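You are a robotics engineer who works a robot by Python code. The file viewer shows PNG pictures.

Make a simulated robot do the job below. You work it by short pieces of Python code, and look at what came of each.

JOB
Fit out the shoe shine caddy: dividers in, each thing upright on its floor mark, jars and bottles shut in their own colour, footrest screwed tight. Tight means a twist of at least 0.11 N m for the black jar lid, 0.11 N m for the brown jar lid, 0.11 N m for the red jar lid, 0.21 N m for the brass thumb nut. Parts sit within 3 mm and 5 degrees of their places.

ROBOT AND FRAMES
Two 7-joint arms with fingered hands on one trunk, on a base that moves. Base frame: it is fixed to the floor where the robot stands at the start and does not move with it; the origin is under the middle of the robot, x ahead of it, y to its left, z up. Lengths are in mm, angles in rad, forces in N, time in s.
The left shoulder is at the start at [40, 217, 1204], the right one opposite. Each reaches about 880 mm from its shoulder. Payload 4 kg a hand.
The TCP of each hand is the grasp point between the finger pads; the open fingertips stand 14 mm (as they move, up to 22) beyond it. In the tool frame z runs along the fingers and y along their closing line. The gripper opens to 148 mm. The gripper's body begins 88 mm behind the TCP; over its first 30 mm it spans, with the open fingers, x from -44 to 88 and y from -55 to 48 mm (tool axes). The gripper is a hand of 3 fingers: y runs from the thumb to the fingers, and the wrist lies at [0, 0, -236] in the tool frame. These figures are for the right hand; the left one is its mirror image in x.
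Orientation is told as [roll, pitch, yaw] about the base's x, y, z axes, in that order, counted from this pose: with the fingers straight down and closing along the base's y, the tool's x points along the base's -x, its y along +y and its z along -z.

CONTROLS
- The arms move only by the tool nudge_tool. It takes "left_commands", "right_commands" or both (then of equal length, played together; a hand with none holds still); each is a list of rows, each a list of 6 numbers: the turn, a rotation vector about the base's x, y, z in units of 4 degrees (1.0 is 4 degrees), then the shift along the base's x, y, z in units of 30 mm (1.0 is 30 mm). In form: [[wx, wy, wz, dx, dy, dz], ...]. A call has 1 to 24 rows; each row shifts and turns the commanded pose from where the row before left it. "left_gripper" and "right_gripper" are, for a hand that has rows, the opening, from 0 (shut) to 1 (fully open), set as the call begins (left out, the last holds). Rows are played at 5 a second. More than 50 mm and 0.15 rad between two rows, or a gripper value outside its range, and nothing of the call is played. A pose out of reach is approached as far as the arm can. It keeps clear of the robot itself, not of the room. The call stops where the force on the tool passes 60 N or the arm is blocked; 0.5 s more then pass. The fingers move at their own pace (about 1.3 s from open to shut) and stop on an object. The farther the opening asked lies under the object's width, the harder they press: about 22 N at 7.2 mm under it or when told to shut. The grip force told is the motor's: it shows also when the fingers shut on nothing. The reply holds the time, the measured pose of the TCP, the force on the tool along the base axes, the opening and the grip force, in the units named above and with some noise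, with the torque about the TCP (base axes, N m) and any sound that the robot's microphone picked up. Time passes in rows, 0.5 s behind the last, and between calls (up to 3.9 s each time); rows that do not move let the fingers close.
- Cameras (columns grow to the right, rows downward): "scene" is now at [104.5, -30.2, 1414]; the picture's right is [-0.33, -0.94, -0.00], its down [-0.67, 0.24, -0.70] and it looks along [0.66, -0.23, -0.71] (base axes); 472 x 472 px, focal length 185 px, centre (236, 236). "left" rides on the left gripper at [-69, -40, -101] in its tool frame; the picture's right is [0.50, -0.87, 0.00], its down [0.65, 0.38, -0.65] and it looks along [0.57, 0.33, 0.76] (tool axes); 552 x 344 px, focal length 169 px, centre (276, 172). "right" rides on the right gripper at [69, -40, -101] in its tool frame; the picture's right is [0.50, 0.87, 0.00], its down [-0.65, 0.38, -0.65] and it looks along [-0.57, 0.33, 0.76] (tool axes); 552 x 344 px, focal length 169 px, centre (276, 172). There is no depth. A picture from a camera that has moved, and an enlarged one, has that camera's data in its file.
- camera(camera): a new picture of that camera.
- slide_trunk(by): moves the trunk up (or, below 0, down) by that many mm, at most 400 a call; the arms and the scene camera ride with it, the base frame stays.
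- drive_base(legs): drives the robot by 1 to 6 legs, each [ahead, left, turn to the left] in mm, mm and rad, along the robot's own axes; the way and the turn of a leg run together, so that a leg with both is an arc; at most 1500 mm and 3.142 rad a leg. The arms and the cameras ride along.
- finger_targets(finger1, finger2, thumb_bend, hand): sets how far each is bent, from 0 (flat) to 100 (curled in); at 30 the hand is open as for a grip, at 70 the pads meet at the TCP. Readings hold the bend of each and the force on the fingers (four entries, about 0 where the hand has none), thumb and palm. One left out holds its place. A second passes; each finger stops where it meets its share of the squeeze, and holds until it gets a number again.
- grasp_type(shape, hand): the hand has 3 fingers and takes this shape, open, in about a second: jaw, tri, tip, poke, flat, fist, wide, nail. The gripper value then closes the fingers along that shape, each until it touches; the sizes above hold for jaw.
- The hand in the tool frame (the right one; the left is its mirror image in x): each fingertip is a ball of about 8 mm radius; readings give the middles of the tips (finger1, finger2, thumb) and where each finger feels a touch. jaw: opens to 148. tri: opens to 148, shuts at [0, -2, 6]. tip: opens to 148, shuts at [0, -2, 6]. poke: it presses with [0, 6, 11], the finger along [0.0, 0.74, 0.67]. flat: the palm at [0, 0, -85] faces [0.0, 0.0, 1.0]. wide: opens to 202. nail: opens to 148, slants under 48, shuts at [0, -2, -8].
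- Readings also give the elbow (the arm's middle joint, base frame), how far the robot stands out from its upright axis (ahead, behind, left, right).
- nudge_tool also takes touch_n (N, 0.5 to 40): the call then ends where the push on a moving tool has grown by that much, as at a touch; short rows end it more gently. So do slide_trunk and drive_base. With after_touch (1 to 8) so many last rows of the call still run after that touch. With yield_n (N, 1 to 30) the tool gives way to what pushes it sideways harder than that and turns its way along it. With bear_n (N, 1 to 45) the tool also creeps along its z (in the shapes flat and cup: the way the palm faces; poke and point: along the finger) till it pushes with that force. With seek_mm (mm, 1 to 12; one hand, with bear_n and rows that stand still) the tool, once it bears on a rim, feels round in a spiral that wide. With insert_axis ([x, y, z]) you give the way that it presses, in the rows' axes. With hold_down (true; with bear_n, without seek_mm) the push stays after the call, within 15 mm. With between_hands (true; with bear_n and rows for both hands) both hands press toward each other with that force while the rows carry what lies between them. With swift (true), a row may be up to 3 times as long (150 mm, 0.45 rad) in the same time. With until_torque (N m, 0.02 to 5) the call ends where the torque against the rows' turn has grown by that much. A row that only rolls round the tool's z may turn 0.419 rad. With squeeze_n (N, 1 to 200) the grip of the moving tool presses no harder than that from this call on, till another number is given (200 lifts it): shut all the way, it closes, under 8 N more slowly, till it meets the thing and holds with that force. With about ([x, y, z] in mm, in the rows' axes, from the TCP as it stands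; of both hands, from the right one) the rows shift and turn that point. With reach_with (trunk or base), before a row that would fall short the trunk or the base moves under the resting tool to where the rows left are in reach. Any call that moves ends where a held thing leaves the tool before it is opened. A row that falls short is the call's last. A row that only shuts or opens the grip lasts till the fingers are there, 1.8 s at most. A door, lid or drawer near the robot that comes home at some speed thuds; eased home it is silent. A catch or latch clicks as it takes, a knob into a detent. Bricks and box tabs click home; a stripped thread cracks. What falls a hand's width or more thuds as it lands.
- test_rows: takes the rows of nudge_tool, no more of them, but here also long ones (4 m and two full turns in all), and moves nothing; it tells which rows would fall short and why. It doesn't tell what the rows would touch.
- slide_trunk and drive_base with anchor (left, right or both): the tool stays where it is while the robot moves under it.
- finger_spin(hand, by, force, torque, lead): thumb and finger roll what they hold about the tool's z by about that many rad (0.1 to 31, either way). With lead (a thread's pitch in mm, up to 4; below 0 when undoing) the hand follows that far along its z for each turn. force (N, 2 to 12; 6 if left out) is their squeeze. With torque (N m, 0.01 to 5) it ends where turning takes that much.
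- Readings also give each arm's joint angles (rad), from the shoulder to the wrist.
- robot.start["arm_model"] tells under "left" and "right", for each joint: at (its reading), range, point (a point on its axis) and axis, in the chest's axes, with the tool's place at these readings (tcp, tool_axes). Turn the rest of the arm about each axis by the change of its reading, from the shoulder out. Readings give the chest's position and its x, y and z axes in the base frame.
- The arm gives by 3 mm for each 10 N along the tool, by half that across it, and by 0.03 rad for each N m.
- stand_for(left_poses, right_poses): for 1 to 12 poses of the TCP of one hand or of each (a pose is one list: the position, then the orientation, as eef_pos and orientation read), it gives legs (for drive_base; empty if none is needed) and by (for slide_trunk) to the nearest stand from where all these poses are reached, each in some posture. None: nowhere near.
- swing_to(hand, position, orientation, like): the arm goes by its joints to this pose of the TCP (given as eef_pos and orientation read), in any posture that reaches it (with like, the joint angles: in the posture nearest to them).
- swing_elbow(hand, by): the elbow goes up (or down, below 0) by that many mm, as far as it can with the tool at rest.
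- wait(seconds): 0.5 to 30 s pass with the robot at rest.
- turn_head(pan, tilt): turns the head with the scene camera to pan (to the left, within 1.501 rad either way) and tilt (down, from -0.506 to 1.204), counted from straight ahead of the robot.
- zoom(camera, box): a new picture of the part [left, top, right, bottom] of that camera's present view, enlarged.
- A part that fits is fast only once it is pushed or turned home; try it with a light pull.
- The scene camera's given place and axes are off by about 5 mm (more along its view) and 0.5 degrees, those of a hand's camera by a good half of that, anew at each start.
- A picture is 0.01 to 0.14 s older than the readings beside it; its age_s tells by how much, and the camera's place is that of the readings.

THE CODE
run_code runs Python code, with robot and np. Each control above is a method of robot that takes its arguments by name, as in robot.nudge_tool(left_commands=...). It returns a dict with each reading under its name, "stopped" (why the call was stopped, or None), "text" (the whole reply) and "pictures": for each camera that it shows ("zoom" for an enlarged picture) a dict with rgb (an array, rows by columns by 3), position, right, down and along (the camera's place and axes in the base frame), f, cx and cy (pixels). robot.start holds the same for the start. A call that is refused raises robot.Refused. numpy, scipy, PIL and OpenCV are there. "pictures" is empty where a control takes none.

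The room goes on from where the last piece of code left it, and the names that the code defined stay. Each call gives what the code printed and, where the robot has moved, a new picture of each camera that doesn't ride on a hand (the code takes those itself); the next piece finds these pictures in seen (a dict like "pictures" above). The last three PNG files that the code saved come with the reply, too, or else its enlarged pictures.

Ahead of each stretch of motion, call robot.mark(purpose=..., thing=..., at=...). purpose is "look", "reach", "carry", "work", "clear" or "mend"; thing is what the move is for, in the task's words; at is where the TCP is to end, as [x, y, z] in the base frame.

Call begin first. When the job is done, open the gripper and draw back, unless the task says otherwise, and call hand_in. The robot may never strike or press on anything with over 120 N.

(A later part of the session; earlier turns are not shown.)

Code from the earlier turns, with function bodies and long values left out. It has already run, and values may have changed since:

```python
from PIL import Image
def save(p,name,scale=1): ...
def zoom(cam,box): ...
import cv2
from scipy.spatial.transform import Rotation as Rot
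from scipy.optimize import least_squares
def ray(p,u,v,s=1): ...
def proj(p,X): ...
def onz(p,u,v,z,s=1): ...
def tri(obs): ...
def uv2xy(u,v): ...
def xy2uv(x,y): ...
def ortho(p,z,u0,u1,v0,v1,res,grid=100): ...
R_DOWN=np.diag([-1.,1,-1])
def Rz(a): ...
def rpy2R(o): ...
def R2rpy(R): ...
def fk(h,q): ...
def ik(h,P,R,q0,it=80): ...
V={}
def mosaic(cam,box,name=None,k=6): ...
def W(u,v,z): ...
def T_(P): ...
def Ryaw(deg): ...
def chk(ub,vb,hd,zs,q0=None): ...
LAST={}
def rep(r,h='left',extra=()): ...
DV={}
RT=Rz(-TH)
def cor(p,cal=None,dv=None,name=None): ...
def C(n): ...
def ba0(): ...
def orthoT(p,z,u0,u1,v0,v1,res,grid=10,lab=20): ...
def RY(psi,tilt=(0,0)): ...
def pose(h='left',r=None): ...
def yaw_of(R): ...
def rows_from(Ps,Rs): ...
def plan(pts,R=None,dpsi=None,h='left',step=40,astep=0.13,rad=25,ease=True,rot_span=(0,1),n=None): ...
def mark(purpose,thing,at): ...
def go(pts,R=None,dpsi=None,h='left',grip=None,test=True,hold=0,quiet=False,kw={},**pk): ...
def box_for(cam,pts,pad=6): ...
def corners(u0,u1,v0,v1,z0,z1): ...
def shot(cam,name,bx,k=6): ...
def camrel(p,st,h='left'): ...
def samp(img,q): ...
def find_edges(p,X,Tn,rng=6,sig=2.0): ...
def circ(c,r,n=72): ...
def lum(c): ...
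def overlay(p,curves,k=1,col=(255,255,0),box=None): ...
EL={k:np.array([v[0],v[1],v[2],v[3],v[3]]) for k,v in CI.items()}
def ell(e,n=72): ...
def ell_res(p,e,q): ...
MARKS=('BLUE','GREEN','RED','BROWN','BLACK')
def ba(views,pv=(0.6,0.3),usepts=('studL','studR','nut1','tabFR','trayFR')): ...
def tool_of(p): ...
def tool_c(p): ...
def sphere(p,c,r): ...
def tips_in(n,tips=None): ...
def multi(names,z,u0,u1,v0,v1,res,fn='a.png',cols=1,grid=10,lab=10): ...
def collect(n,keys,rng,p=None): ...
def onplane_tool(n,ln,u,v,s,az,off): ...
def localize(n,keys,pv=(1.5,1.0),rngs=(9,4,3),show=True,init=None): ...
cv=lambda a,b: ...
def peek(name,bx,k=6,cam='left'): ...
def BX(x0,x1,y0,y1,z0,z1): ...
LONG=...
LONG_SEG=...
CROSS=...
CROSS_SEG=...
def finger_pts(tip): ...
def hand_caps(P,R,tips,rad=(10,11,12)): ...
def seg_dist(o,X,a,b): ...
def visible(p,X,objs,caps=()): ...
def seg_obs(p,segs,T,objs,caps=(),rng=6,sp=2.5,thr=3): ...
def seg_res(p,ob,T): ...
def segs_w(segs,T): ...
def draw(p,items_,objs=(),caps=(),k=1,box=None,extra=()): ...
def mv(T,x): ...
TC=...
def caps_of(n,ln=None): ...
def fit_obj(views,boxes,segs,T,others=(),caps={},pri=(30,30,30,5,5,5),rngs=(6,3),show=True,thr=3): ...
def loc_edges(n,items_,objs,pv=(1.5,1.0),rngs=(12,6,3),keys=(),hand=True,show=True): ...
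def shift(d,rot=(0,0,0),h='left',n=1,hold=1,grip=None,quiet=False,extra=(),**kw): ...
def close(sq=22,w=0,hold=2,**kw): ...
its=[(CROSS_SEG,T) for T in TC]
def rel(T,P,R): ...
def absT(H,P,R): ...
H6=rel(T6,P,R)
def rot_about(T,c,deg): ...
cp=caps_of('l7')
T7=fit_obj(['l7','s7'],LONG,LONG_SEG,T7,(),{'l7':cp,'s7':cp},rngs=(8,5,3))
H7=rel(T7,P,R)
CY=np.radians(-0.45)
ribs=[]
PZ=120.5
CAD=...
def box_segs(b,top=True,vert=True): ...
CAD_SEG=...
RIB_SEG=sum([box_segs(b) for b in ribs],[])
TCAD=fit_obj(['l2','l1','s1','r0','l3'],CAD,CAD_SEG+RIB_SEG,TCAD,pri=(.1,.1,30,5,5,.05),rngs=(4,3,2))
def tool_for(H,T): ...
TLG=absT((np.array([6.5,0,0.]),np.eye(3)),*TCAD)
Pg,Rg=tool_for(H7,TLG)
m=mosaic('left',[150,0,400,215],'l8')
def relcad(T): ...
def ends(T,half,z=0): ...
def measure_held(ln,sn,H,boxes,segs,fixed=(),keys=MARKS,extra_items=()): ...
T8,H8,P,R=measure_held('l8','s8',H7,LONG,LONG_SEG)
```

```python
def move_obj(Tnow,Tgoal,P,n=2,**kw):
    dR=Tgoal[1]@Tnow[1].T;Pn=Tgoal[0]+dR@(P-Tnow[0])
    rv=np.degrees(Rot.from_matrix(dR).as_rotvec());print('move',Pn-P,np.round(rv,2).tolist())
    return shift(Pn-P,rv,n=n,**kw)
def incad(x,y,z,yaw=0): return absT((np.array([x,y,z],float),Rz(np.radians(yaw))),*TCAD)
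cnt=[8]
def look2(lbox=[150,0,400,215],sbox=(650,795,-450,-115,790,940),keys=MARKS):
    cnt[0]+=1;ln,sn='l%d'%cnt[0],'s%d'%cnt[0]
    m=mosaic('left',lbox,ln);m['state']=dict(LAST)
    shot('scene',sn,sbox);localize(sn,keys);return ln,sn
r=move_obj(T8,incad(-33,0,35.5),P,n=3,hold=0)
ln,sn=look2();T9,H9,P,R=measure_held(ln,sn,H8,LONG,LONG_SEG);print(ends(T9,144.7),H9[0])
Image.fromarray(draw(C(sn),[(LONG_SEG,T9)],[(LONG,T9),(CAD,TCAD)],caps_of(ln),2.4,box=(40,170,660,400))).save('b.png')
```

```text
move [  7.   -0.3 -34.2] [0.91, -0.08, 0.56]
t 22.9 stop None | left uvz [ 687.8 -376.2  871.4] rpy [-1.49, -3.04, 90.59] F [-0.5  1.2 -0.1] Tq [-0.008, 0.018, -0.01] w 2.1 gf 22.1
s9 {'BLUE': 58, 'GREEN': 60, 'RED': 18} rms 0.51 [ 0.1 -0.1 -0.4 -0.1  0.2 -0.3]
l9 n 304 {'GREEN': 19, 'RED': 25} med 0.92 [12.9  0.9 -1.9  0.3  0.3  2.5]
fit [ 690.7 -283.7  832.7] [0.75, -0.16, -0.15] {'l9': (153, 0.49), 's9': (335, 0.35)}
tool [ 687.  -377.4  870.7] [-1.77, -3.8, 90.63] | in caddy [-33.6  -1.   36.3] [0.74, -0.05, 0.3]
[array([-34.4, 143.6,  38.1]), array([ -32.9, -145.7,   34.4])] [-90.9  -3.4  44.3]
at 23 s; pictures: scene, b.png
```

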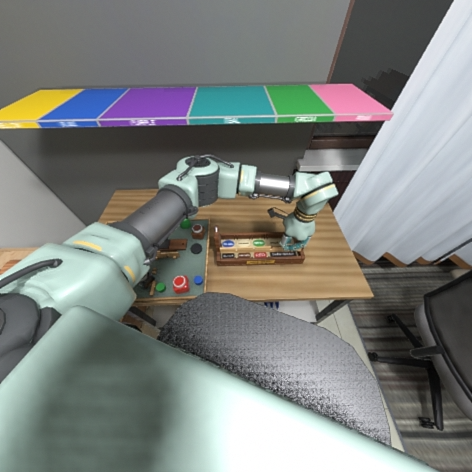

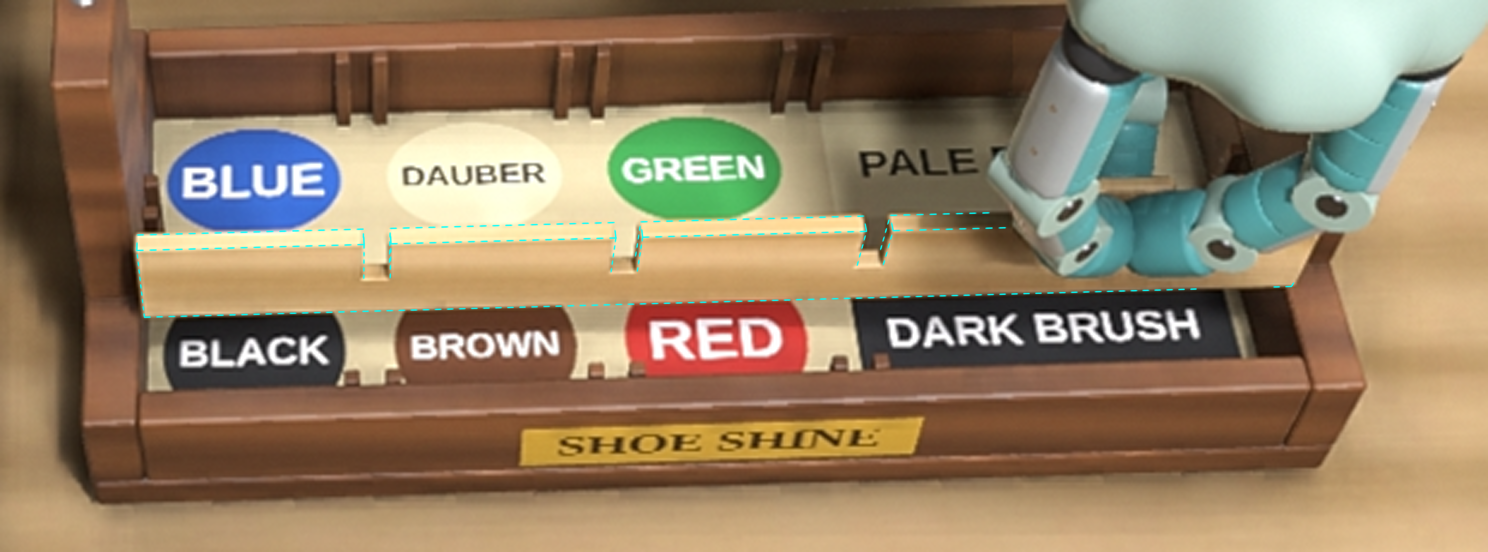

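```python
RES=0.15;FX0,FX1,FY0,FY1=-56,56,-149,149
def floor_img(p,T):
    xs=FX1-(np.arange(int((FX1-FX0)/RES))+.5)*RES;ys=FY1-(np.arange(int((FY1-FY0)/RES))+.5)*RES
    Y,X=np.meshgrid(ys,xs);P=np.stack([X,Y,0*X+0.15],-1)@T[1].T+T[0]
    q=proj(p,P).astype(np.float32)-.5;q[((P-p['position'])@p['along'])<1]=-10
    return cv2.remap(p['rgb'],q[...,0],q[...,1],cv2.INTER_CUBIC)
def gray(im): return cv2.GaussianBlur(im[...,1].astype(np.float32),(0,0),1.5)
TCAD=(TCAD[0],Rz(np.radians(-0.44)));TCAD0=TCAD
FREF=floor_img(C('l2'),TCAD);FG=gray(FREF)
cand=[];hw=28
for r_ in range(hw+25,FG.shape[0]-hw-25,30):
    for c_ in range(hw+25,FG.shape[1]-hw-25,30):
        X=np.array([FX1-r_*RES,FY1-c_*RES,0.15])
        if abs(X[0])>43 or abs(X[1])>139: continue
        t=FG[r_-hw:r_+hw,c_-hw:c_+hw];gy,gx=np.gradient(t);ev=np.linalg.eigvalsh([[np.mean(gx*gx),np.mean(gx*gy)],[np.mean(gx*gy),np.mean(gy*gy)]])
        if ev[0]>12 and (FREF[r_-hw:r_+hw,c_-hw:c_+hw].sum(2)>0).all(): cand.append((r_,c_,X))
print(len(cand))
def floor_obs(p,T,sr=20,thr=0.9):
    G=gray(floor_img(p,T));Xs=[];Qs=[]
    for r_,c_,X in cand:
        w=G[r_-hw-sr:r_+hw+sr,c_-hw-sr:c_+hw+sr]
        if w.min()<=0 or w.std()<4: continue
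        M=cv2.matchTemplate(w,FG[r_-hw:r_+hw,c_-hw:c_+hw],cv2.TM_CCOEFF_NORMED);i,j=np.unravel_index(M.argmax(),M.shape)
        if M[i,j]<thr or i in(0,2*sr) or j in(0,2*sr): continue
        di=.5*(M[i-1,j]-M[i+1,j])/(M[i-1,j]-2*M[i,j]+M[i+1,j]);dj=.5*(M[i,j-1]-M[i,j+1])/(M[i,j-1]-2*M[i,j]+M[i,j+1])
        Xo=X-np.array([i+di-sr,j+dj-sr,0])*RES;Xs.append(X);Qs.append(proj(p,Xo@T[1].T+T[0]))
    return np.array(Xs).reshape(-1,3),np.array(Qs).reshape(-1,2)
def loc_cad(n,objs=(),items_=None,pv=(4,1.2),keys=MARKS,we=0.35,show=True,reset=True,hand=True):
    if reset: DV[n]=np.zeros(6)
    items_=[(CAD_SEG,TCAD)] if items_ is None else items_
    for rng in(12,6,4):
        p=C(n);caps=caps_of(n) if hand is True else (hand or ());Xs,Qs=floor_obs(p,TCAD);Xw=Xs@TCAD[1].T+TCAD[0]
        obs=[(seg_obs(p,s,T,[(CAD,TCAD)]+list(objs),caps,rng),T) for s,T in items_];eo=collect(n,keys,rng)
        def f(x,parts=False):
            p=cor(V[n],None,x);L=[(proj(p,Xw)-Qs).ravel()*2,np.concatenate([seg_res(p,o,T) for o,T in obs]+[[]])*we,np.concatenate([ell_res(p,EL[k],q)*2 for k,q in eo.items()]+[[]]),x/np.repeat(pv,3)]
            return L if parts else np.concatenate(L)
        s=least_squares(f,DV[n],loss='cauchy',f_scale=max(1,rng/4));DV[n]=s.x
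    if show:
        L=f(s.x,True);print(n,[(len(a),round(float(np.median(np.abs(a)))/w,2)) for a,w in zip(L,(2,we,2)) if len(a)],DV[n],'sd',np.sqrt(np.diag(np.linalg.inv(s.jac.T@s.jac))))
for n in('l1','l3','l8','l9'):
    old=DV[n].copy();loc_cad(n,[(LONG,T9 if n=='l9' else T8)] if n in('l8','l9') else (),hand=n!='l1');print('  old',old)
    if n in('l1','l3'): DV[n]=old
def measure_held(ln,sn,H,boxes,segs,fixed=(),keys=MARKS,items_=None):
    DV[ln]=np.zeros(6);P,R=tool_c(C(ln));T=absT(H,P,R)
    loc_cad(ln,[(boxes,T)]+list(fixed),items_,keys=keys)
    P,R=tool_c(C(ln));cp=caps_of(ln)
    T=fit_obj([ln,sn],boxes,segs,absT(H,P,R),[(CAD,TCAD)]+list(fixed),{ln:cp,sn:cp},rngs=(6,3))
    print('tool',P,np.round(Rot.from_matrix(R@R_DOWN.T).as_euler('xyz',degrees=True),2).tolist(),'| in caddy',relcad(T)[0],np.round(relcad(T)[1],2).tolist())
    return T,rel(T,P,R),P,R
T8,H8,P,R=measure_held('l8','s8',H7,LONG,LONG_SEG);print(ends(T8,144.7),H8[0])
T9,H9,P,R=measure_held('l9','s9',H7,LONG,LONG_SEG);print(ends(T9,144.7),H9[0])
```

```text
275
l1 [(542, 0.04), (1003, 0.95), (251, 0.08)] [ 1.1 -0.9 -0.7 -0.2  0.5  0.4] sd [0.6 0.5 0.4 0.3 0.3 0.1]
  old [ 0.3 -0.2 -0.3 -0.5  0.3  0.3]
l3 [(322, 0.05), (577, 0.74), (109, 0.11)] [ 1.  -0.2  0.9  0.9  1.6 -0.5] sd [0.5 0.3 0.3 0.1 0.2 0.2]
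  old [-0.3 -0.4  0.6  0.9  1.2 -0.7]
l8 [(270, 0.08), (267, 1.88), (48, 0.25)] [ 0.4  1.3  1.1 -0.3  0.6  0.2] sd [0.8 0.6 0.5 0.2 0.2 0.1]
  old [-5.3  3.4  6.6 -1.5 -0.9  0.3]
l9 [(244, 0.1), (244, 1.45), (44, 0.46)] [ 0.3 -0.3 -0.5  0.3 -1.   0.5] sd [0.9 0.7 0.5 0.2 0.2 0.1]
  old [12.9  0.9 -1.9  0.3  0.3  2.5]
l8 [(270, 0.08), (249, 1.92), (48, 0.25)] [ 0.5  1.3  1.1 -0.3  0.7  0.2] sd [0.8 0.6 0.5 0.2 0.2 0.1]
fit [ 685.1 -283.7  864.9] [-0.61, -0.1, -0.77] {'l8': (162, 0.39), 's8': (343, 0.37)}
tool [ 680.6 -376.1  906. ] [-1.6, -2.12, 90.06] | in caddy [-39.3  -1.   68.4] [-0.61, -0.1, -0.33]
[array([-38.5, 143.6,  66.9]), array([ -40.2, -145.7,   70. ])] [-90.9  -3.4  44.6]
l9 [(244, 0.1), (243, 1.43), (44, 0.46)] [ 0.3 -0.3 -0.5  0.3 -1.   0.5] sd [0.9 0.7 0.5 0.2 0.2 0.1]
fit [ 690.8 -283.5  832.5] [0.4, -0.01, -0.3] {'l9': (155, 0.31), 's9': (345, 0.32)}
tool [ 687.3 -376.6  872.4] [-1.4, -3.18, 90.5] | in caddy [-33.6  -0.8  36.1] [0.4, -0.01, 0.14]
[array([-33.9, 143.9,  37.1]), array([ -33.2, -145.5,   35. ])] [-90.8  -3.2  45.1]
at 23 s; pictures: none, as the robot has not moved
```

```python
r=move_obj(T9,incad(-29,0,35.0),P,n=1,hold=0)
ln,sn=look2();T10,H10,P,R=measure_held(ln,sn,H9,LONG,LONG_SEG);print(ends(T10,144.7),H10[0])
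```

```text
move [ 4.4  1.1 -0.4] [-0.4, 0.01, -0.14]
t 23.7 stop None | left uvz [ 691.6 -374.2  872.5] rpy [-1.55, -2.69, 90.54] F [-0.8 -0.4  0.4] Tq [-0.049, 0.012, 0.01] w 2.1 gf 22.2
s10 {'BLUE': 45, 'GREEN': 48, 'RED': 24, 'BROWN': 22, 'BLACK': 22} rms 0.64 [-0.  -0.1 -0.3 -0.  -0.1  0. ]
l10 [(246, 0.06), (267, 1.06), (47, 0.35)] [ 2.2 -1.6 -1.2  0.3  0.3  1. ] sd [0.9 0.6 0.4 0.1 0.1 0.1]
fit [ 695.7 -281.8  831.9] [0.24, 0.05, -0.23] {'l10': (153, 0.3), 's10': (350, 0.34)}
tool [ 692.3 -374.8  871.9] [-1.35, -2.93, 90.58] | in caddy [-28.8   0.9  35.4] [0.24, 0.05, 0.21]
[array([-29.3, 145.6,  36. ]), array([ -28.2, -143.8,   34.8])] [-90.8  -3.3  44.8]
at 24 s; pictures: scene, 301_zoom.png, 303_zoom.png, 304_zoom.png
```

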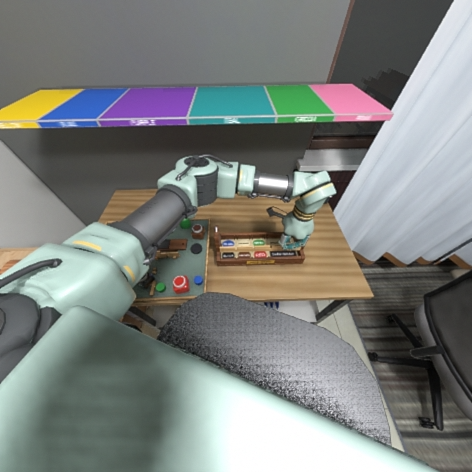

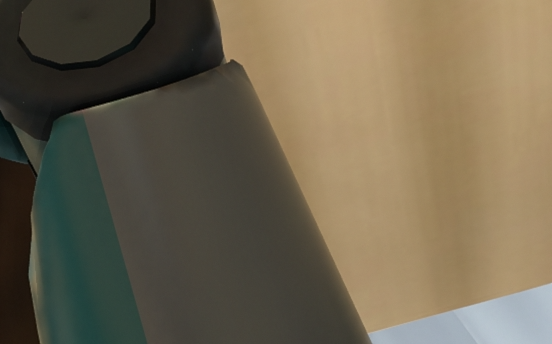

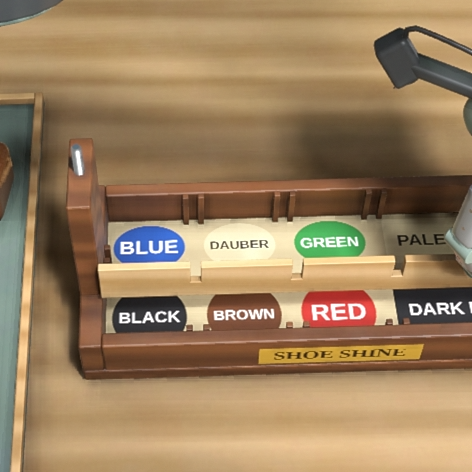

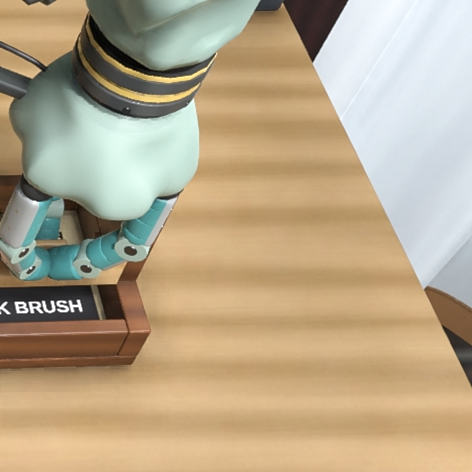

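```python
def rows_rel(steps):
    return [[float(x) for x in np.r_[RT.T@np.array(s[3:6] if len(s)>3 else (0,0,0),float)/4,RT.T@np.array(s[:3],float)/30]] for s in steps]
def seq(steps,h='left',grip=None,extra=(),**kw):
    a={h+'_commands':rows_rel(steps)};a.update(kw)
    if grip is not None: a[h+'_gripper']=float(np.clip(grip/148,0,1))
    r=robot.nudge_tool(**a);LAST.update({k:v for k,v in r.items() if k!='pictures'});rep(r,h,extra)
    for k in r:
        if 'sound' in k or 'heard' in k: print('   ',k,r[k])
    return r
r=seq([(0.3,-0.9,0),(3,0,0),(5,0,0)],touch_n=2.5)
ln,sn=look2();T11,H11,P,R=measure_held(ln,sn,H10,LONG,LONG_SEG);print(ends(T11,144.7),H11[0])
Image.fromarray(draw(C(sn),[(LONG_SEG,T11)],[(LONG,T11),(CAD,TCAD)],caps_of(ln),2,box=(40,170,660,380))).save('b.png')
```

```text
t 24.8 stop None | left uvz [ 700.4 -375.8  871.6] rpy [-1.43, -2.58, 90.59] F [-0.3  0.2  0. ] Tq [-0.062, 0.017, 0.0] w 2.1 gf 22.0
s11 {'BLUE': 35, 'GREEN': 39, 'RED': 37, 'BROWN': 37, 'BLACK': 34} rms 0.42 [-0.1 -0.  -0.2 -0.  -0.2  0.3]
l11 [(158, 0.06), (268, 1.16), (45, 0.31)] [-1.3  0.2 -0.2  0.4  0.7 -0.3] sd [1.1 0.8 0.6 0.2 0.2 0.1]
fit [ 703.  -283.2  830.7] [-0.15, 0.12, -0.46] {'l11': (155, 0.32), 's11': (338, 0.37)}
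tool [ 699.3 -376.   871.3] [-1.3, -2.68, 90.53] | in caddy [-21.4  -0.5  34.2] [-0.15, 0.12, -0.02]
[array([-21.4, 144.2,  33.8]), array([ -21.5, -145.2,   34.6])] [-90.8  -3.5  45. ]
at 25 s; pictures: scene, b.png
```

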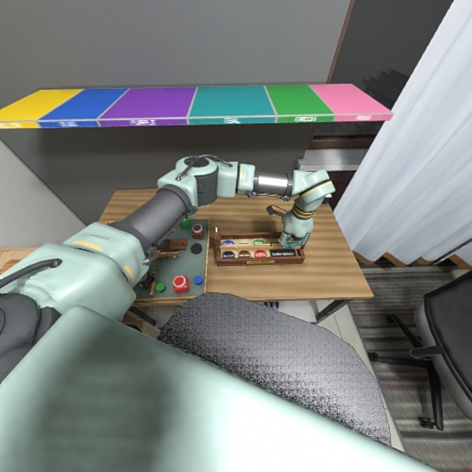

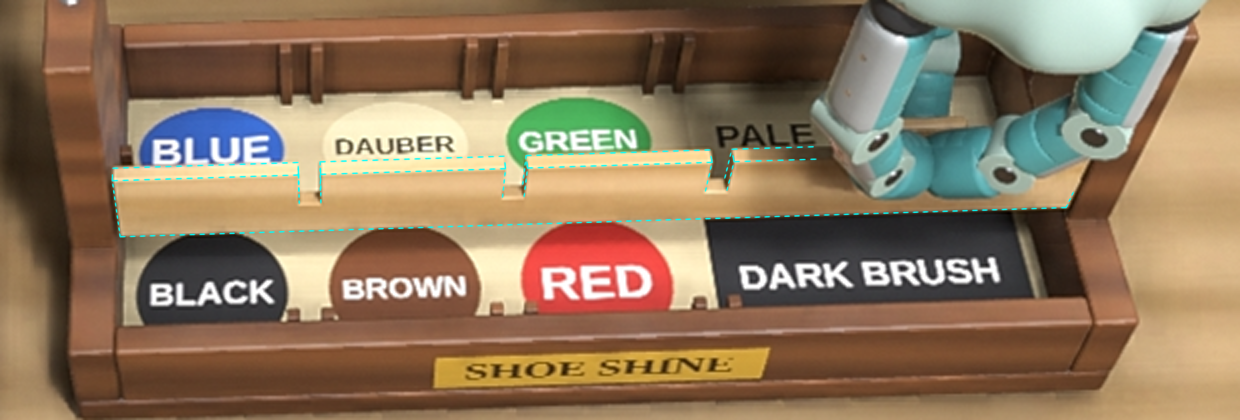

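```python
r=move_obj(T11,incad(6.5,-0.1,33.2),P,n=3,hold=0,touch_n=2.5)
ln,sn=look2();T12,H12,P,R=measure_held(ln,sn,H11,LONG,LONG_SEG);print(ends(T12,144.7),H12[0])
Image.fromarray(draw(C(sn),[(LONG_SEG,T12)],[(LONG,T12),(CAD,TCAD)],caps_of(ln),2,box=(40,120,680,380))).save('b.png')
```

```text
move [27.9  0.  -1.3] [0.15, -0.12, 0.02]
t 26.6 stop None | left uvz [ 727.4 -375.4  870.8] rpy [-1.89, -2.52, 90.54] F [ 0.6 -0.3  0.4] Tq [-0.047, -0.042, 0.01] w 2.1 gf 22.1
s12 {'BLUE': 25, 'GREEN': 26, 'RED': 37, 'BROWN': 37, 'BLACK': 38} rms 0.17 [-0.1 -0.1 -0.4 -0.  -0.1  0.1]
l12 [(200, 0.06), (236, 0.83), (61, 0.32)] [-3.2 -0.9 -0.3 -0.3 -0.8 -0.1] sd [0.9 0.7 0.5 0.1 0.2 0.1]
fit [ 731.9 -282.6  829.8] [-0.23, -0.17, -0.36] {'l12': (157, 0.4), 's12': (337, 0.48)}
tool [ 728.2 -375.3  870.6] [-1.7, -2.6, 90.63] | in caddy [ 7.5  0.3 33.3] [-0.23, -0.17, 0.08]
[array([  7.3, 145. ,  32.7]), array([   7.6, -144.4,   33.9])] [-90.7  -3.4  45.2]
at 27 s; pictures: scene, b.png
```

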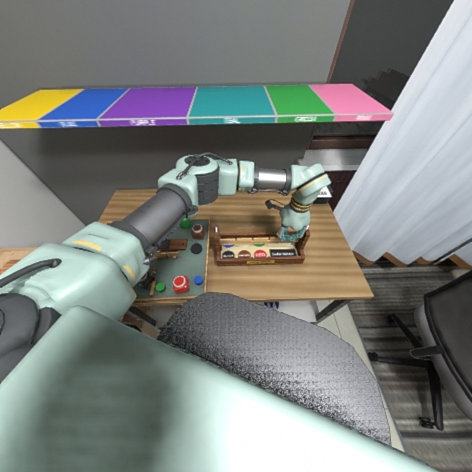

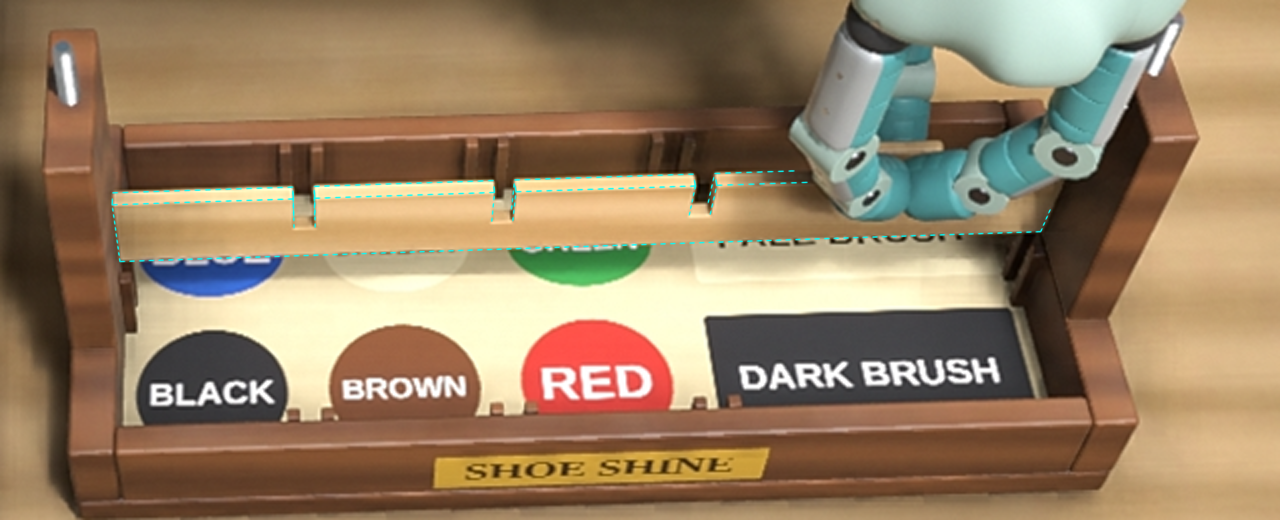

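```python
r=seq([(-0.9,-0.1,0),(0,0,-2),(0,0,-4),(0,0,-4)],touch_n=2)
ln,sn=look2();T13,H13,P,R=measure_held(ln,sn,H12,LONG,LONG_SEG);print(ends(T13,144.7),H13[0])
Image.fromarray(draw(C(sn),[(LONG_SEG,T13)],[(LONG,T13),(CAD,TCAD)],caps_of(ln),2,box=(40,120,680,380))).save('b.png')
```

```text
t 27.8 stop None | left uvz [ 727.9 -374.5  860.7] rpy [-1.78, -2.52, 90.54] F [ 0.  -0.9 -0.2] Tq [-0.064, 0.049, 0.01] w 2.1 gf 21.9
s13 {'RED': 37, 'BROWN': 37, 'BLACK': 36} rms 0.11 [ 0.1 -0.1 -0.3 -0.1 -0.   0.1]
l13 [(174, 0.12), (224, 0.86), (61, 0.39)] [-3.7 -3.   0.7  0.3  0.6 -0.1] sd [1.  0.8 0.5 0.2 0.2 0.1]
fit [ 731.4 -282.8  820.7] [-0.44, 0.13, -0.47] {'l13': (160, 0.34), 's13': (342, 0.33)}
tool [ 727.7 -375.4  861.7] [-1.71, -2.61, 90.63] | in caddy [ 7.   0.2 24.3] [-0.44, 0.13, -0.03]
[array([  7.1, 144.9,  23.2]), array([   6.9, -144.5,   25.4])] [-90.5  -3.4  45.3]
at 28 s; pictures: scene, b.png
```

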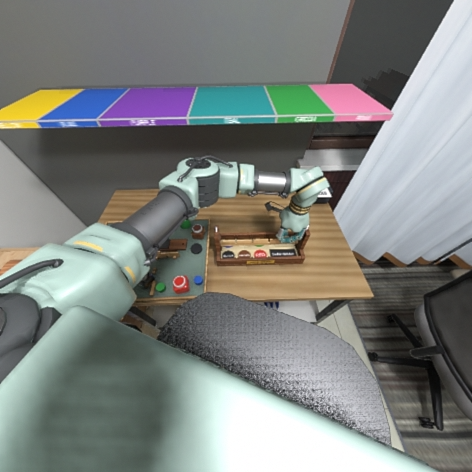

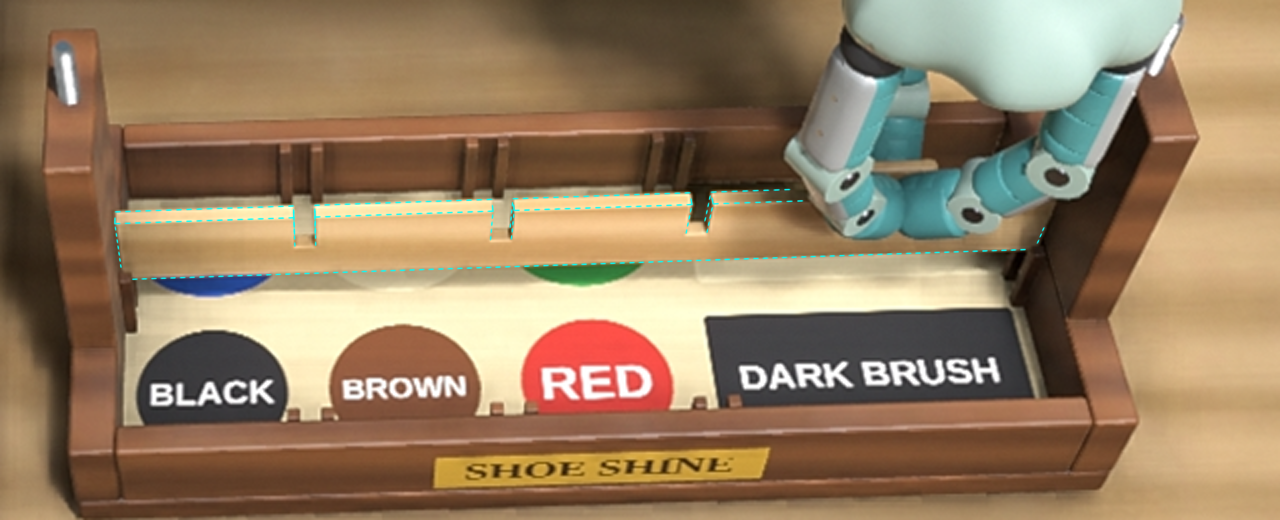

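```python
mark('work','long divider',(727.3,-375.5,837))
r=seq([(-0.3,0,-8),(0,0,-8),(0,0,-5),(0,0,-3),(0,0,-2),(0,0,-1.5)],touch_n=4)
ln,sn=look2();T14,H14,P,R=measure_held(ln,sn,H13,LONG,LONG_SEG);print(ends(T14,144.7),H14[0])
Image.fromarray(draw(C(sn),[(LONG_SEG,T14)],[(LONG,T14),(CAD,TCAD)],caps_of(ln),2,box=(40,80,700,380))).save('b.png')
```

```text
t 30.0 stop stopped in row 6 (left hand): the force on the tool changed by as much as was asked; the commanded pose now lies on the row's line, as far along as the tool got | left uvz [ 726.8 -375.2  836.3] rpy [-1.89, -2.52, 90.54] F [-0.2  0.9  3. ] Tq [0.0, 0.0, 0.01] w 1.9 gf 22.4
s14 {'BLUE': 31, 'GREEN': 31, 'RED': 37, 'BROWN': 37, 'BLACK': 37} rms 0.1 [-0.  -0.1 -0.2 -0.1 -0.  -0. ]
l14 [(172, 0.07), (196, 0.59), (47, 0.36)] [-4.2 -0.1  2.3  0.1 -0.7  0.1] sd [0.9 0.6 0.4 0.1 0.1 0.1]
fit [ 730.9 -282.8  796.2] [-0.1, 0.02, -0.38] {'l14': (157, 0.72), 's14': (329, 0.41)}
tool [ 727.2 -375.7  836.4] [-1.81, -2.66, 90.68] | in caddy [ 6.5  0.1 -0.2] [-0.1, 0.02, 0.06]
[array([  6.4, 144.8,  -0.5]), array([   6.7, -144.6,    0. ])] [-90.9  -3.4  44.6]
at 30 s; pictures: scene, b.png
```

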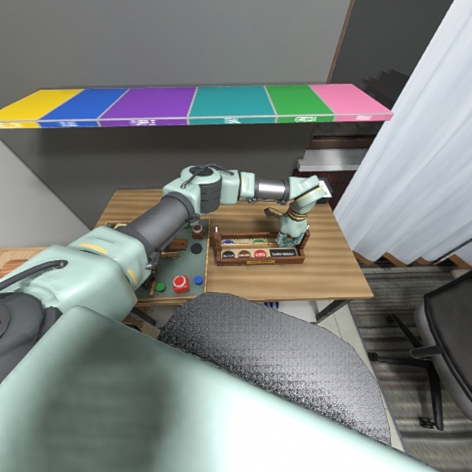

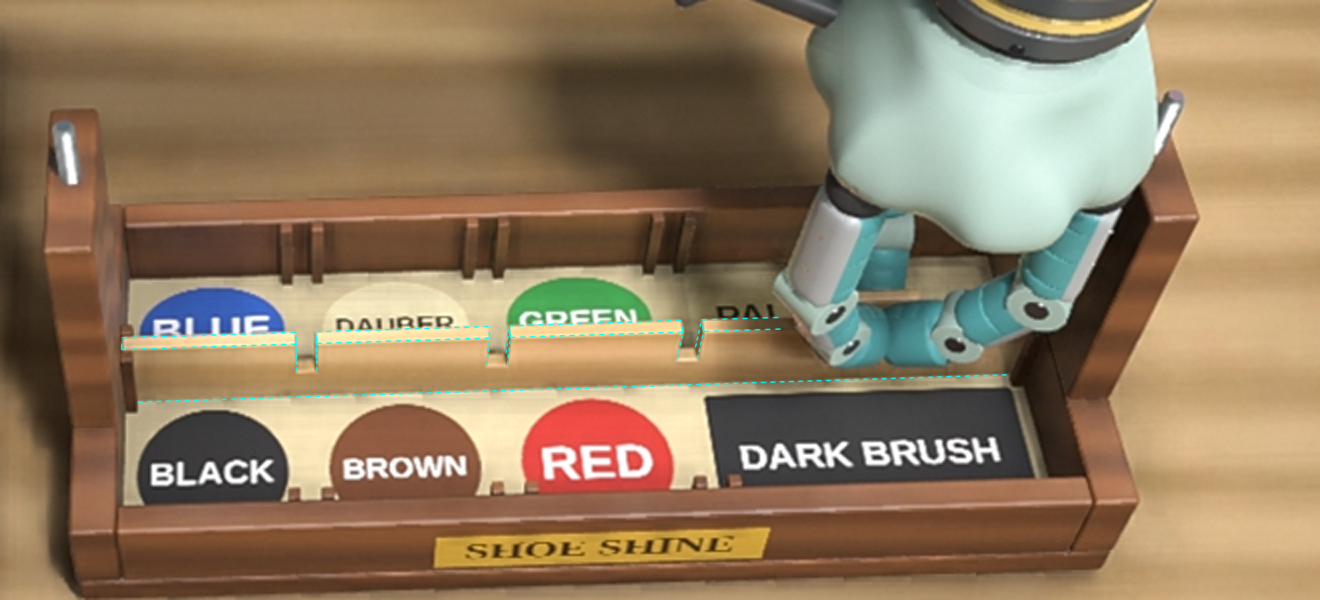

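```python
TLF=T14
mark('clear','long divider',(724,-370,870))
r=robot.finger_targets(hand='left',thumb_bend=63);rep(r,extra=('left_fingertips','left_finger forces'))
r=seq([(-2.5,0.5,2),(-0.5,2,14),(0,10,22)])
mark('reach','cross divider',(707,97.3,829.5))
r=go([(715,-330,915),(710,-190,968),(708,-70,968),(707,97.3,905),(707,97.3,864)],RY(90.2),grip=20,rad=50)
def look_tray(bx,lbox=[150,0,400,215],keys=('brown','black','holeR','holeL')):
    cnt[0]+=1;ln,sn='l%d'%cnt[0],'s%d'%cnt[0]
    m=mosaic('left',lbox,ln);m['state']=dict(LAST)
    shot('scene',sn,bx);localize(sn,keys);return ln,sn
ln,sn=look_tray((590,830,-450,340,785,860),keys=list(EL))
def hand_off(ln,boxes,segs,T,others=(),pri=(1.2,1.2,1.2,3,3,3)):
    """where the hand truly is, given a thing of known pose"""
    DV[ln]=np.zeros(6);loc_edges(ln,[(segs,T)],[(boxes,T)]+list(others),pv=(1.0,1.5),rngs=(14,7,4));P,R=tool_c(C(ln));print('tool',P,round(yaw_of(R),2));return P,R
P,R=hand_off(ln,CROSS,CROSS_SEG,TC[0])
Image.fromarray(draw(C(ln),[(CROSS_SEG,TC[0])],[(CROSS,TC[0])],caps_of(ln),0.6)).save('a.png')
Image.fromarray(draw(C(sn),[(CROSS_SEG,T) for T in TC]+[(LONG_SEG,TLF)],[(CROSS,T) for T in TC]+[(CAD,TCAD),(LONG,TLF)],caps_of(ln),1.2)).save('b.png')
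```

```text
t 31.5 stop None | left uvz [ 722.9 -375.2  834.6] rpy [-1.43, -2.64, 90.48] F [-6.3 -0.6 -1.5] Tq [-0.034, 0.029, 0.01] w 3.6 gf 1.3
    left_fingertips [[-4.8, -3.6, 2.6], [5.1, -5.1, 2.1], [0.4, -21.8, 5.9]]
    left_finger forces [0.1, 0.1, 0.1, 0.1, 1.8, 0.1]
t 32.8 stop None | left uvz [ 721.9 -363.5  874.1] rpy [-1.89, -2.58, 90.54] F [ 0.5 -3.6  1.5] Tq [-0.013, 0.005, -0.04] w 2.2 gf 4.8
t 37.5 stop None | left uvz [709.6  98.3 864.3] rpy [0.17, -0.4, 90.54] F [ 0.4  0.3 -0.6] Tq [-0.042, -0.029, 0.03] w 20.0 gf 0.0
s15 {'BLUE': 30, 'GREEN': 20, 'brown': 59, 'black': 59, 'holeR': 24, 'holeL': 24, 'RED': 36, 'BROWN': 36, 'BLACK': 38} rms 0.7 [ 2.5 -0.   3.7 -0.2  3.   0.8]
l15 n 102 {} med 0.41 [-0.7 -0.4  1.6 -0.5  0.5 -0.2]
tool [708.6  98.2 864.5] 90.55
at 37 s; pictures: scene, a.png, b.png
```

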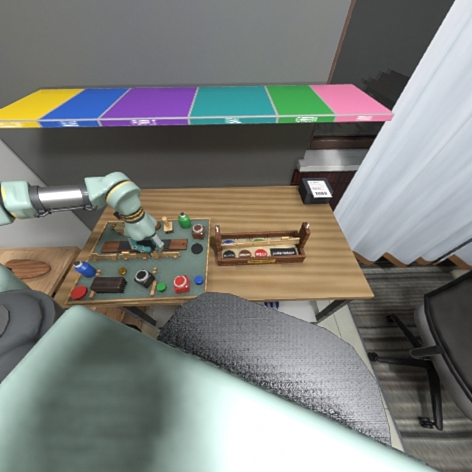

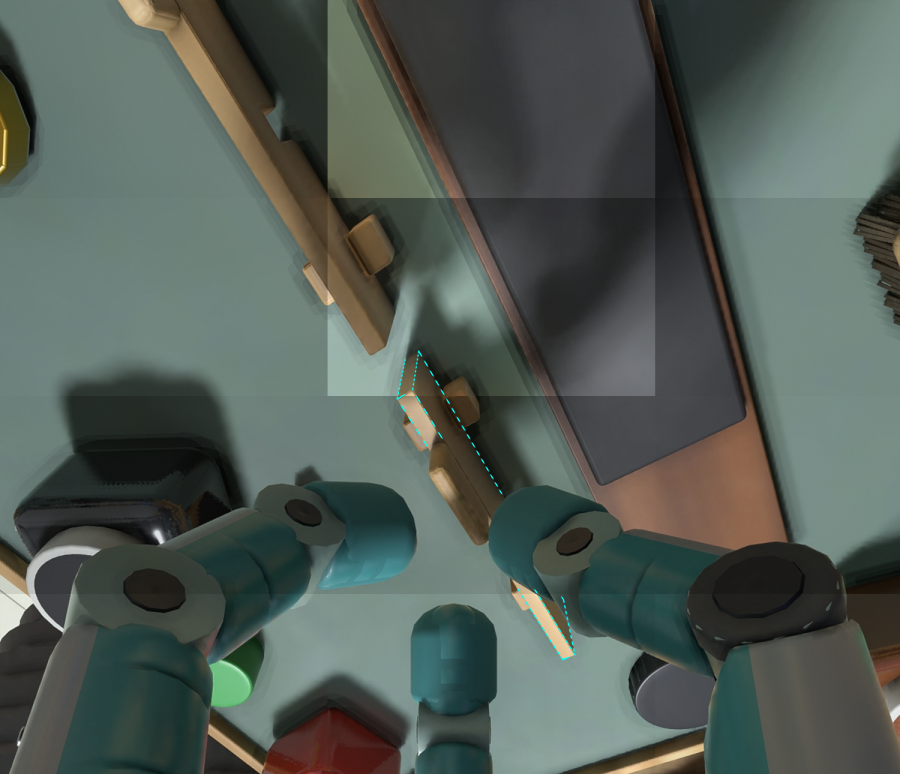

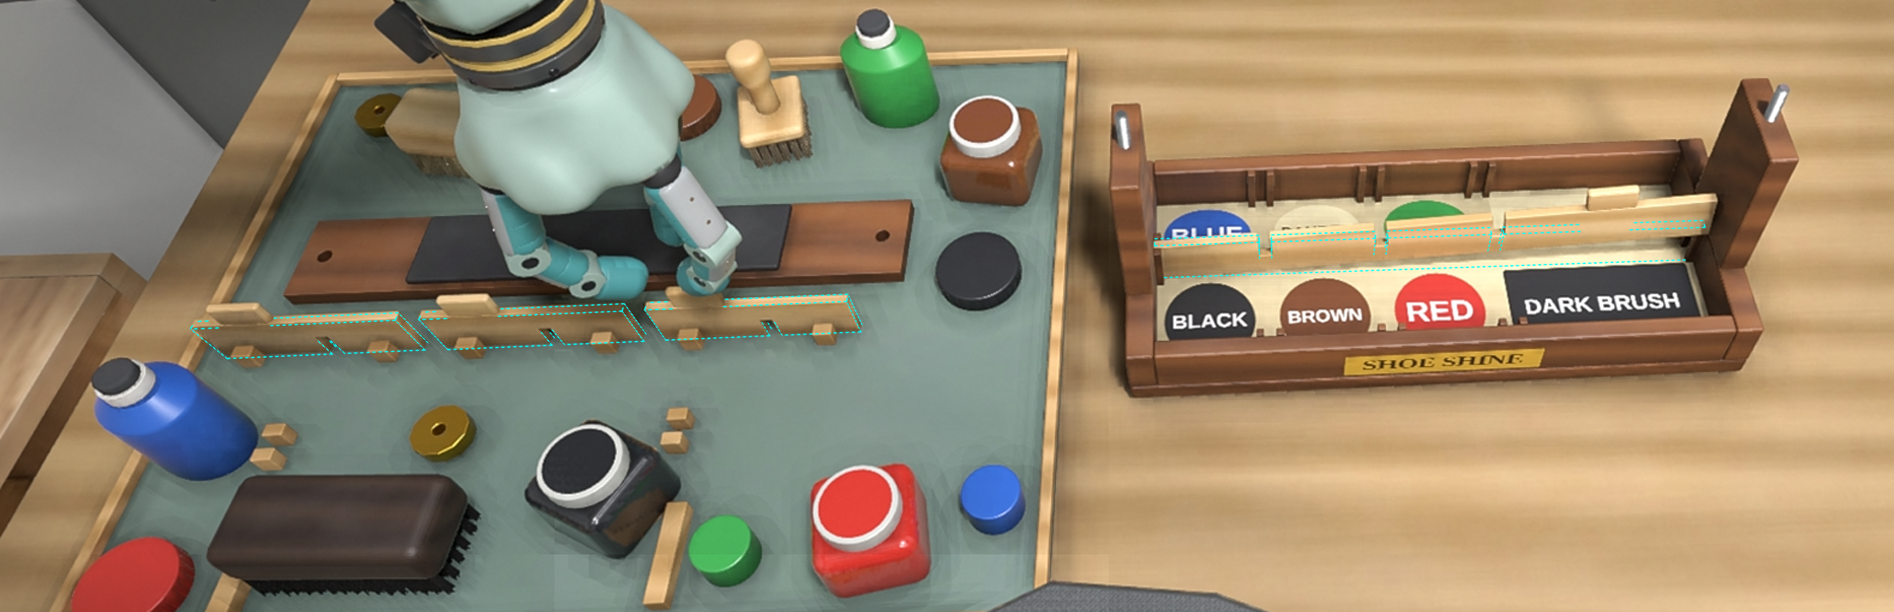

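```python
localize('s15',['brown','black','holeR','holeL'])
MK0={k:TCAD0[1].T@(EL[k][:3]-TCAD0[0]) for k in MARKS}
def set_cad(T):
    global TCAD
    TCAD=T
    for k in MARKS: EL[k][:3]=T[0]+T[1]@MK0[k]
def fit_cad(n,objs=(),caps=(),use_floor=True,rngs=(12,6,3)):
    x=np.zeros(3);T0=TCAD;p=C(n)
    mk=lambda x:(T0[0]+[x[0],x[1],0],Rz(x[2]/1000)@T0[1])
    for rng in rngs:
        T=mk(x);set_cad(T);Xs,Qs=floor_obs(p,T,thr=0.85) if use_floor else (np.zeros((0,3)),np.zeros((0,2)));ob=seg_obs(p,CAD_SEG,T,[(CAD,T)]+list(objs),caps,rng)
        def f(x):
            T=mk(x);return np.concatenate([(proj(p,Xs@T[1].T+T[0])-Qs).ravel()*2,seg_res(p,ob,T)*.5])
        s=least_squares(f,x,loss='cauchy',f_scale=max(1,rng/4));x=s.x
    set_cad(mk(x));print('caddy',TCAD[0],round(np.degrees(np.arctan2(TCAD[1][1,0],TCAD[1][0,0])),2),len(Xs),round(float(np.median(np.abs(s.fun))),2))
fit_cad('s4t');print('(before)');fit_cad('s15')
shot('right','r15',(650,795,-450,-115,790,940))
Tg=rot_about(incad(6.5,0,0),incad(6.5,144.7,0)[0],(-5.5,0,0))
Tm=fit_obj(['s15','r15'],LONG,LONG_SEG,Tg,[(CAD,TCAD)],rngs=(10,5,3),pri=(60,60,30,5,5,10));print(relcad(Tm),ends(Tm,144.7),ends(Tm,144.7,30))
Image.fromarray(draw(C('s15'),[(LONG_SEG,Tm)],[(CAD,TCAD),(LONG,Tm)],(),2.6,box=(900,50,1520,340))).save('b.png')
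Image.fromarray(draw(C('r15'),[(LONG_SEG,Tm)],[(CAD,TCAD),(LONG,Tm)],(),2.6,box=(0,0,420,400))).save('a.png')
```

```text
s15 {'brown': 60, 'black': 59, 'holeR': 24, 'holeL': 24} rms 0.26 [-0.  -0.2  0.1  0.1  0.1  0.2]
caddy [ 724.4 -282.9  796.4] -0.45 275 0.23
(before)
caddy [ 727.1 -283.3  796.4] 0.59 156 0.23
fit [ 731.2 -285.1  808.9] [-6.3, -0.64, -0.9] {'s15': (365, 0.46), 'r15': (133, 0.61)}
(array([ 4.1, -1.8, 12.4]), array([-6.3, -0.6, -1.5])) [array([  8. , 141.9,  -3.5]), array([   0.2, -145.6,   28.3])] [array([  7.8, 145.2,  26.4]), array([  -0.1, -142.3,   58.1])]
at 37 s; pictures: b.png, a.png
```

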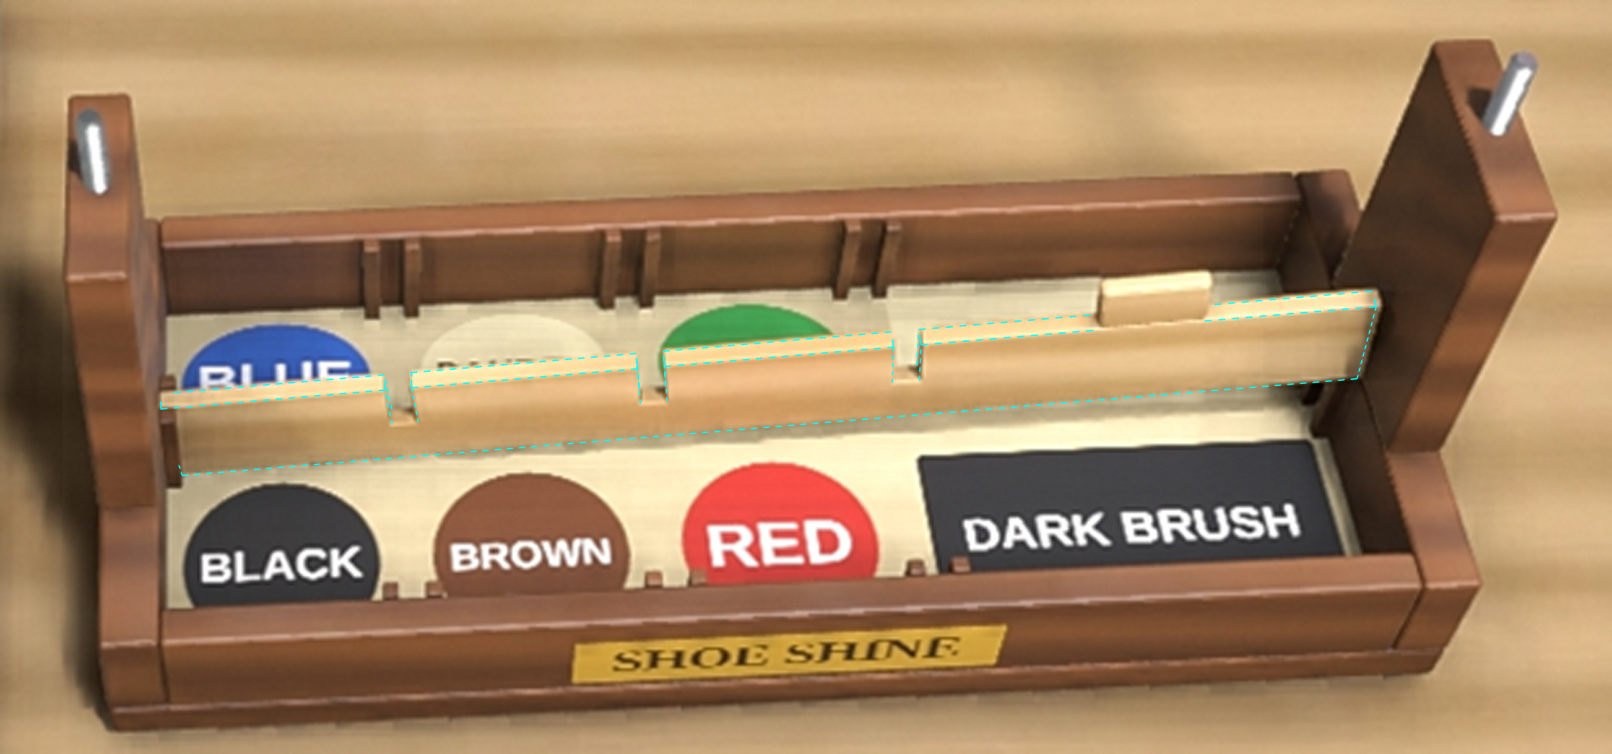

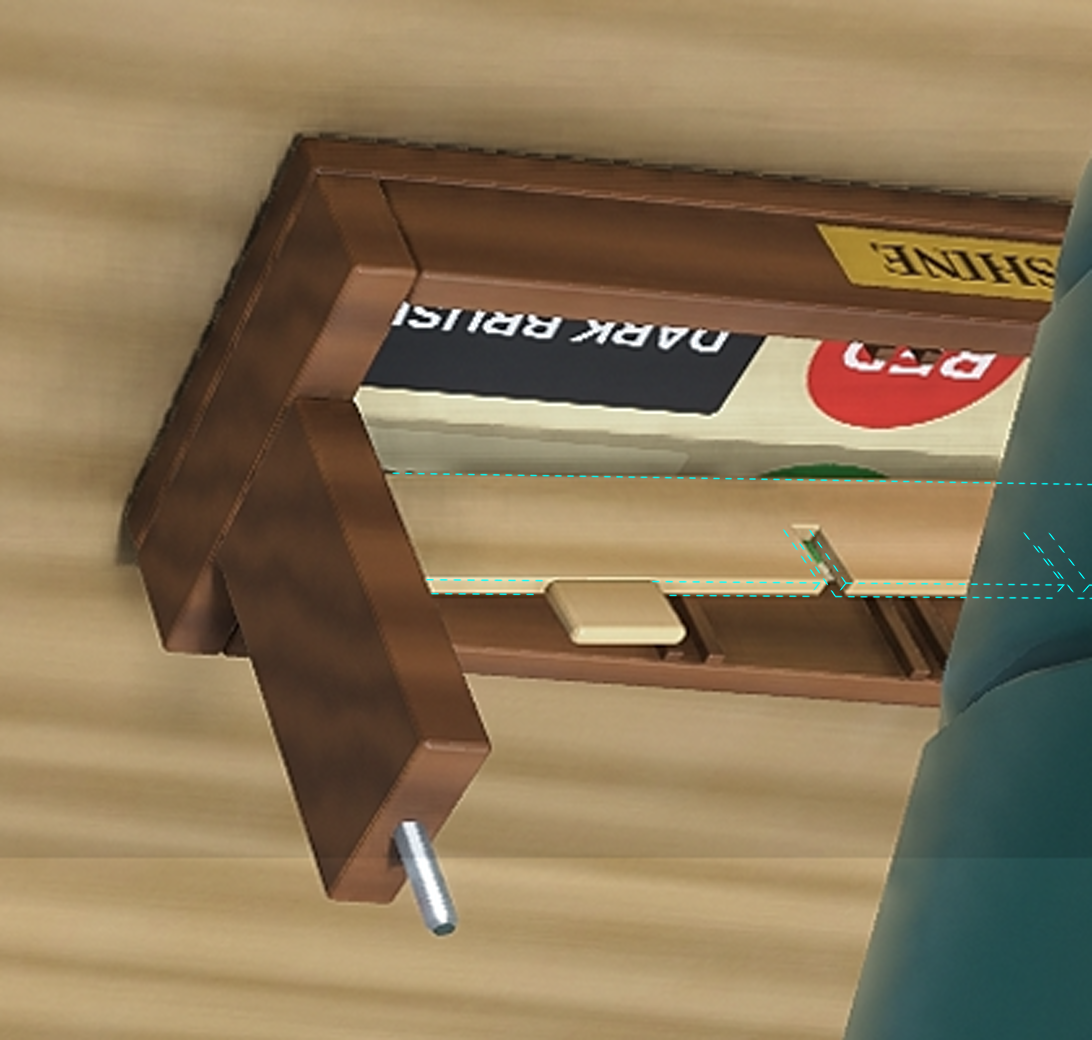

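```python
Tg=absT((np.array([4,-1.5,14.5]),Rot.from_euler('xyz',[-5.75,0,-1.0],degrees=True).as_matrix()),*TCAD)
gp=Tg[0]+Tg[1]@[0,-57,25];print(gp)
mark('mend','long divider',gp+[-3.3,0,6])
r=go([(709,90,905),(708,-70,968),(715,-190,968),(gp[0]-3.3,gp[1]+10,915),(gp[0]-3.3,gp[1],882)],RY(89.6),rad=50)
ln,sn=look2();DV[ln]=np.zeros(6);loc_cad(ln,[(LONG,Tg)],pv=(1.5,1.2));cp=caps_of(ln)
Tm=fit_obj([ln,sn],LONG,LONG_SEG,Tg,[(CAD,TCAD)],{ln:cp,sn:cp},rngs=(12,6,3));print(relcad(Tm),ends(Tm,144.7));P,R=tool_c(C(ln));print(P,yaw_of(R))
Image.fromarray(draw(C(ln),[(LONG_SEG,Tm)],[(CAD,TCAD),(LONG,Tm)],cp,0.7)).save('a.png')
```

```text
[ 730.7 -338.9  841.5]
t 41.7 stop None | left uvz [ 727.3 -340.1  880.9] rpy [-0.17, -0.11, 89.62] F [ 0.1 -0.7  0.1] Tq [0.018, 0.008, -0.04] w 20.0 gf 0.3
s16 {'BLUE': 29, 'GREEN': 18, 'RED': 38, 'BROWN': 37, 'BLACK': 38} rms 0.13 [-0.  -0.1 -0.2  0.   0.  -0.1]
l16 [(244, 0.06), (296, 0.74), (82, 0.31)] [-1.3 -2.   1.1  0.2  0.3 -0.1] sd [0.6 0.6 0.4 0.1 0.1 0. ]
fit [ 729.5 -284.7  811.6] [-6.32, -0.54, -0.78] {'l16': (223, 0.38), 's16': (357, 0.41)}
(array([ 2.4, -1.4, 15.2]), array([-6.3, -0.5, -1.4])) [array([  6. , 142.3,  -0.7]), array([  -1.1, -145.2,   31.1])]
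[ 726.6 -340.9  881.7] 89.5776564538464
at 42 s; pictures: scene, a.png
```

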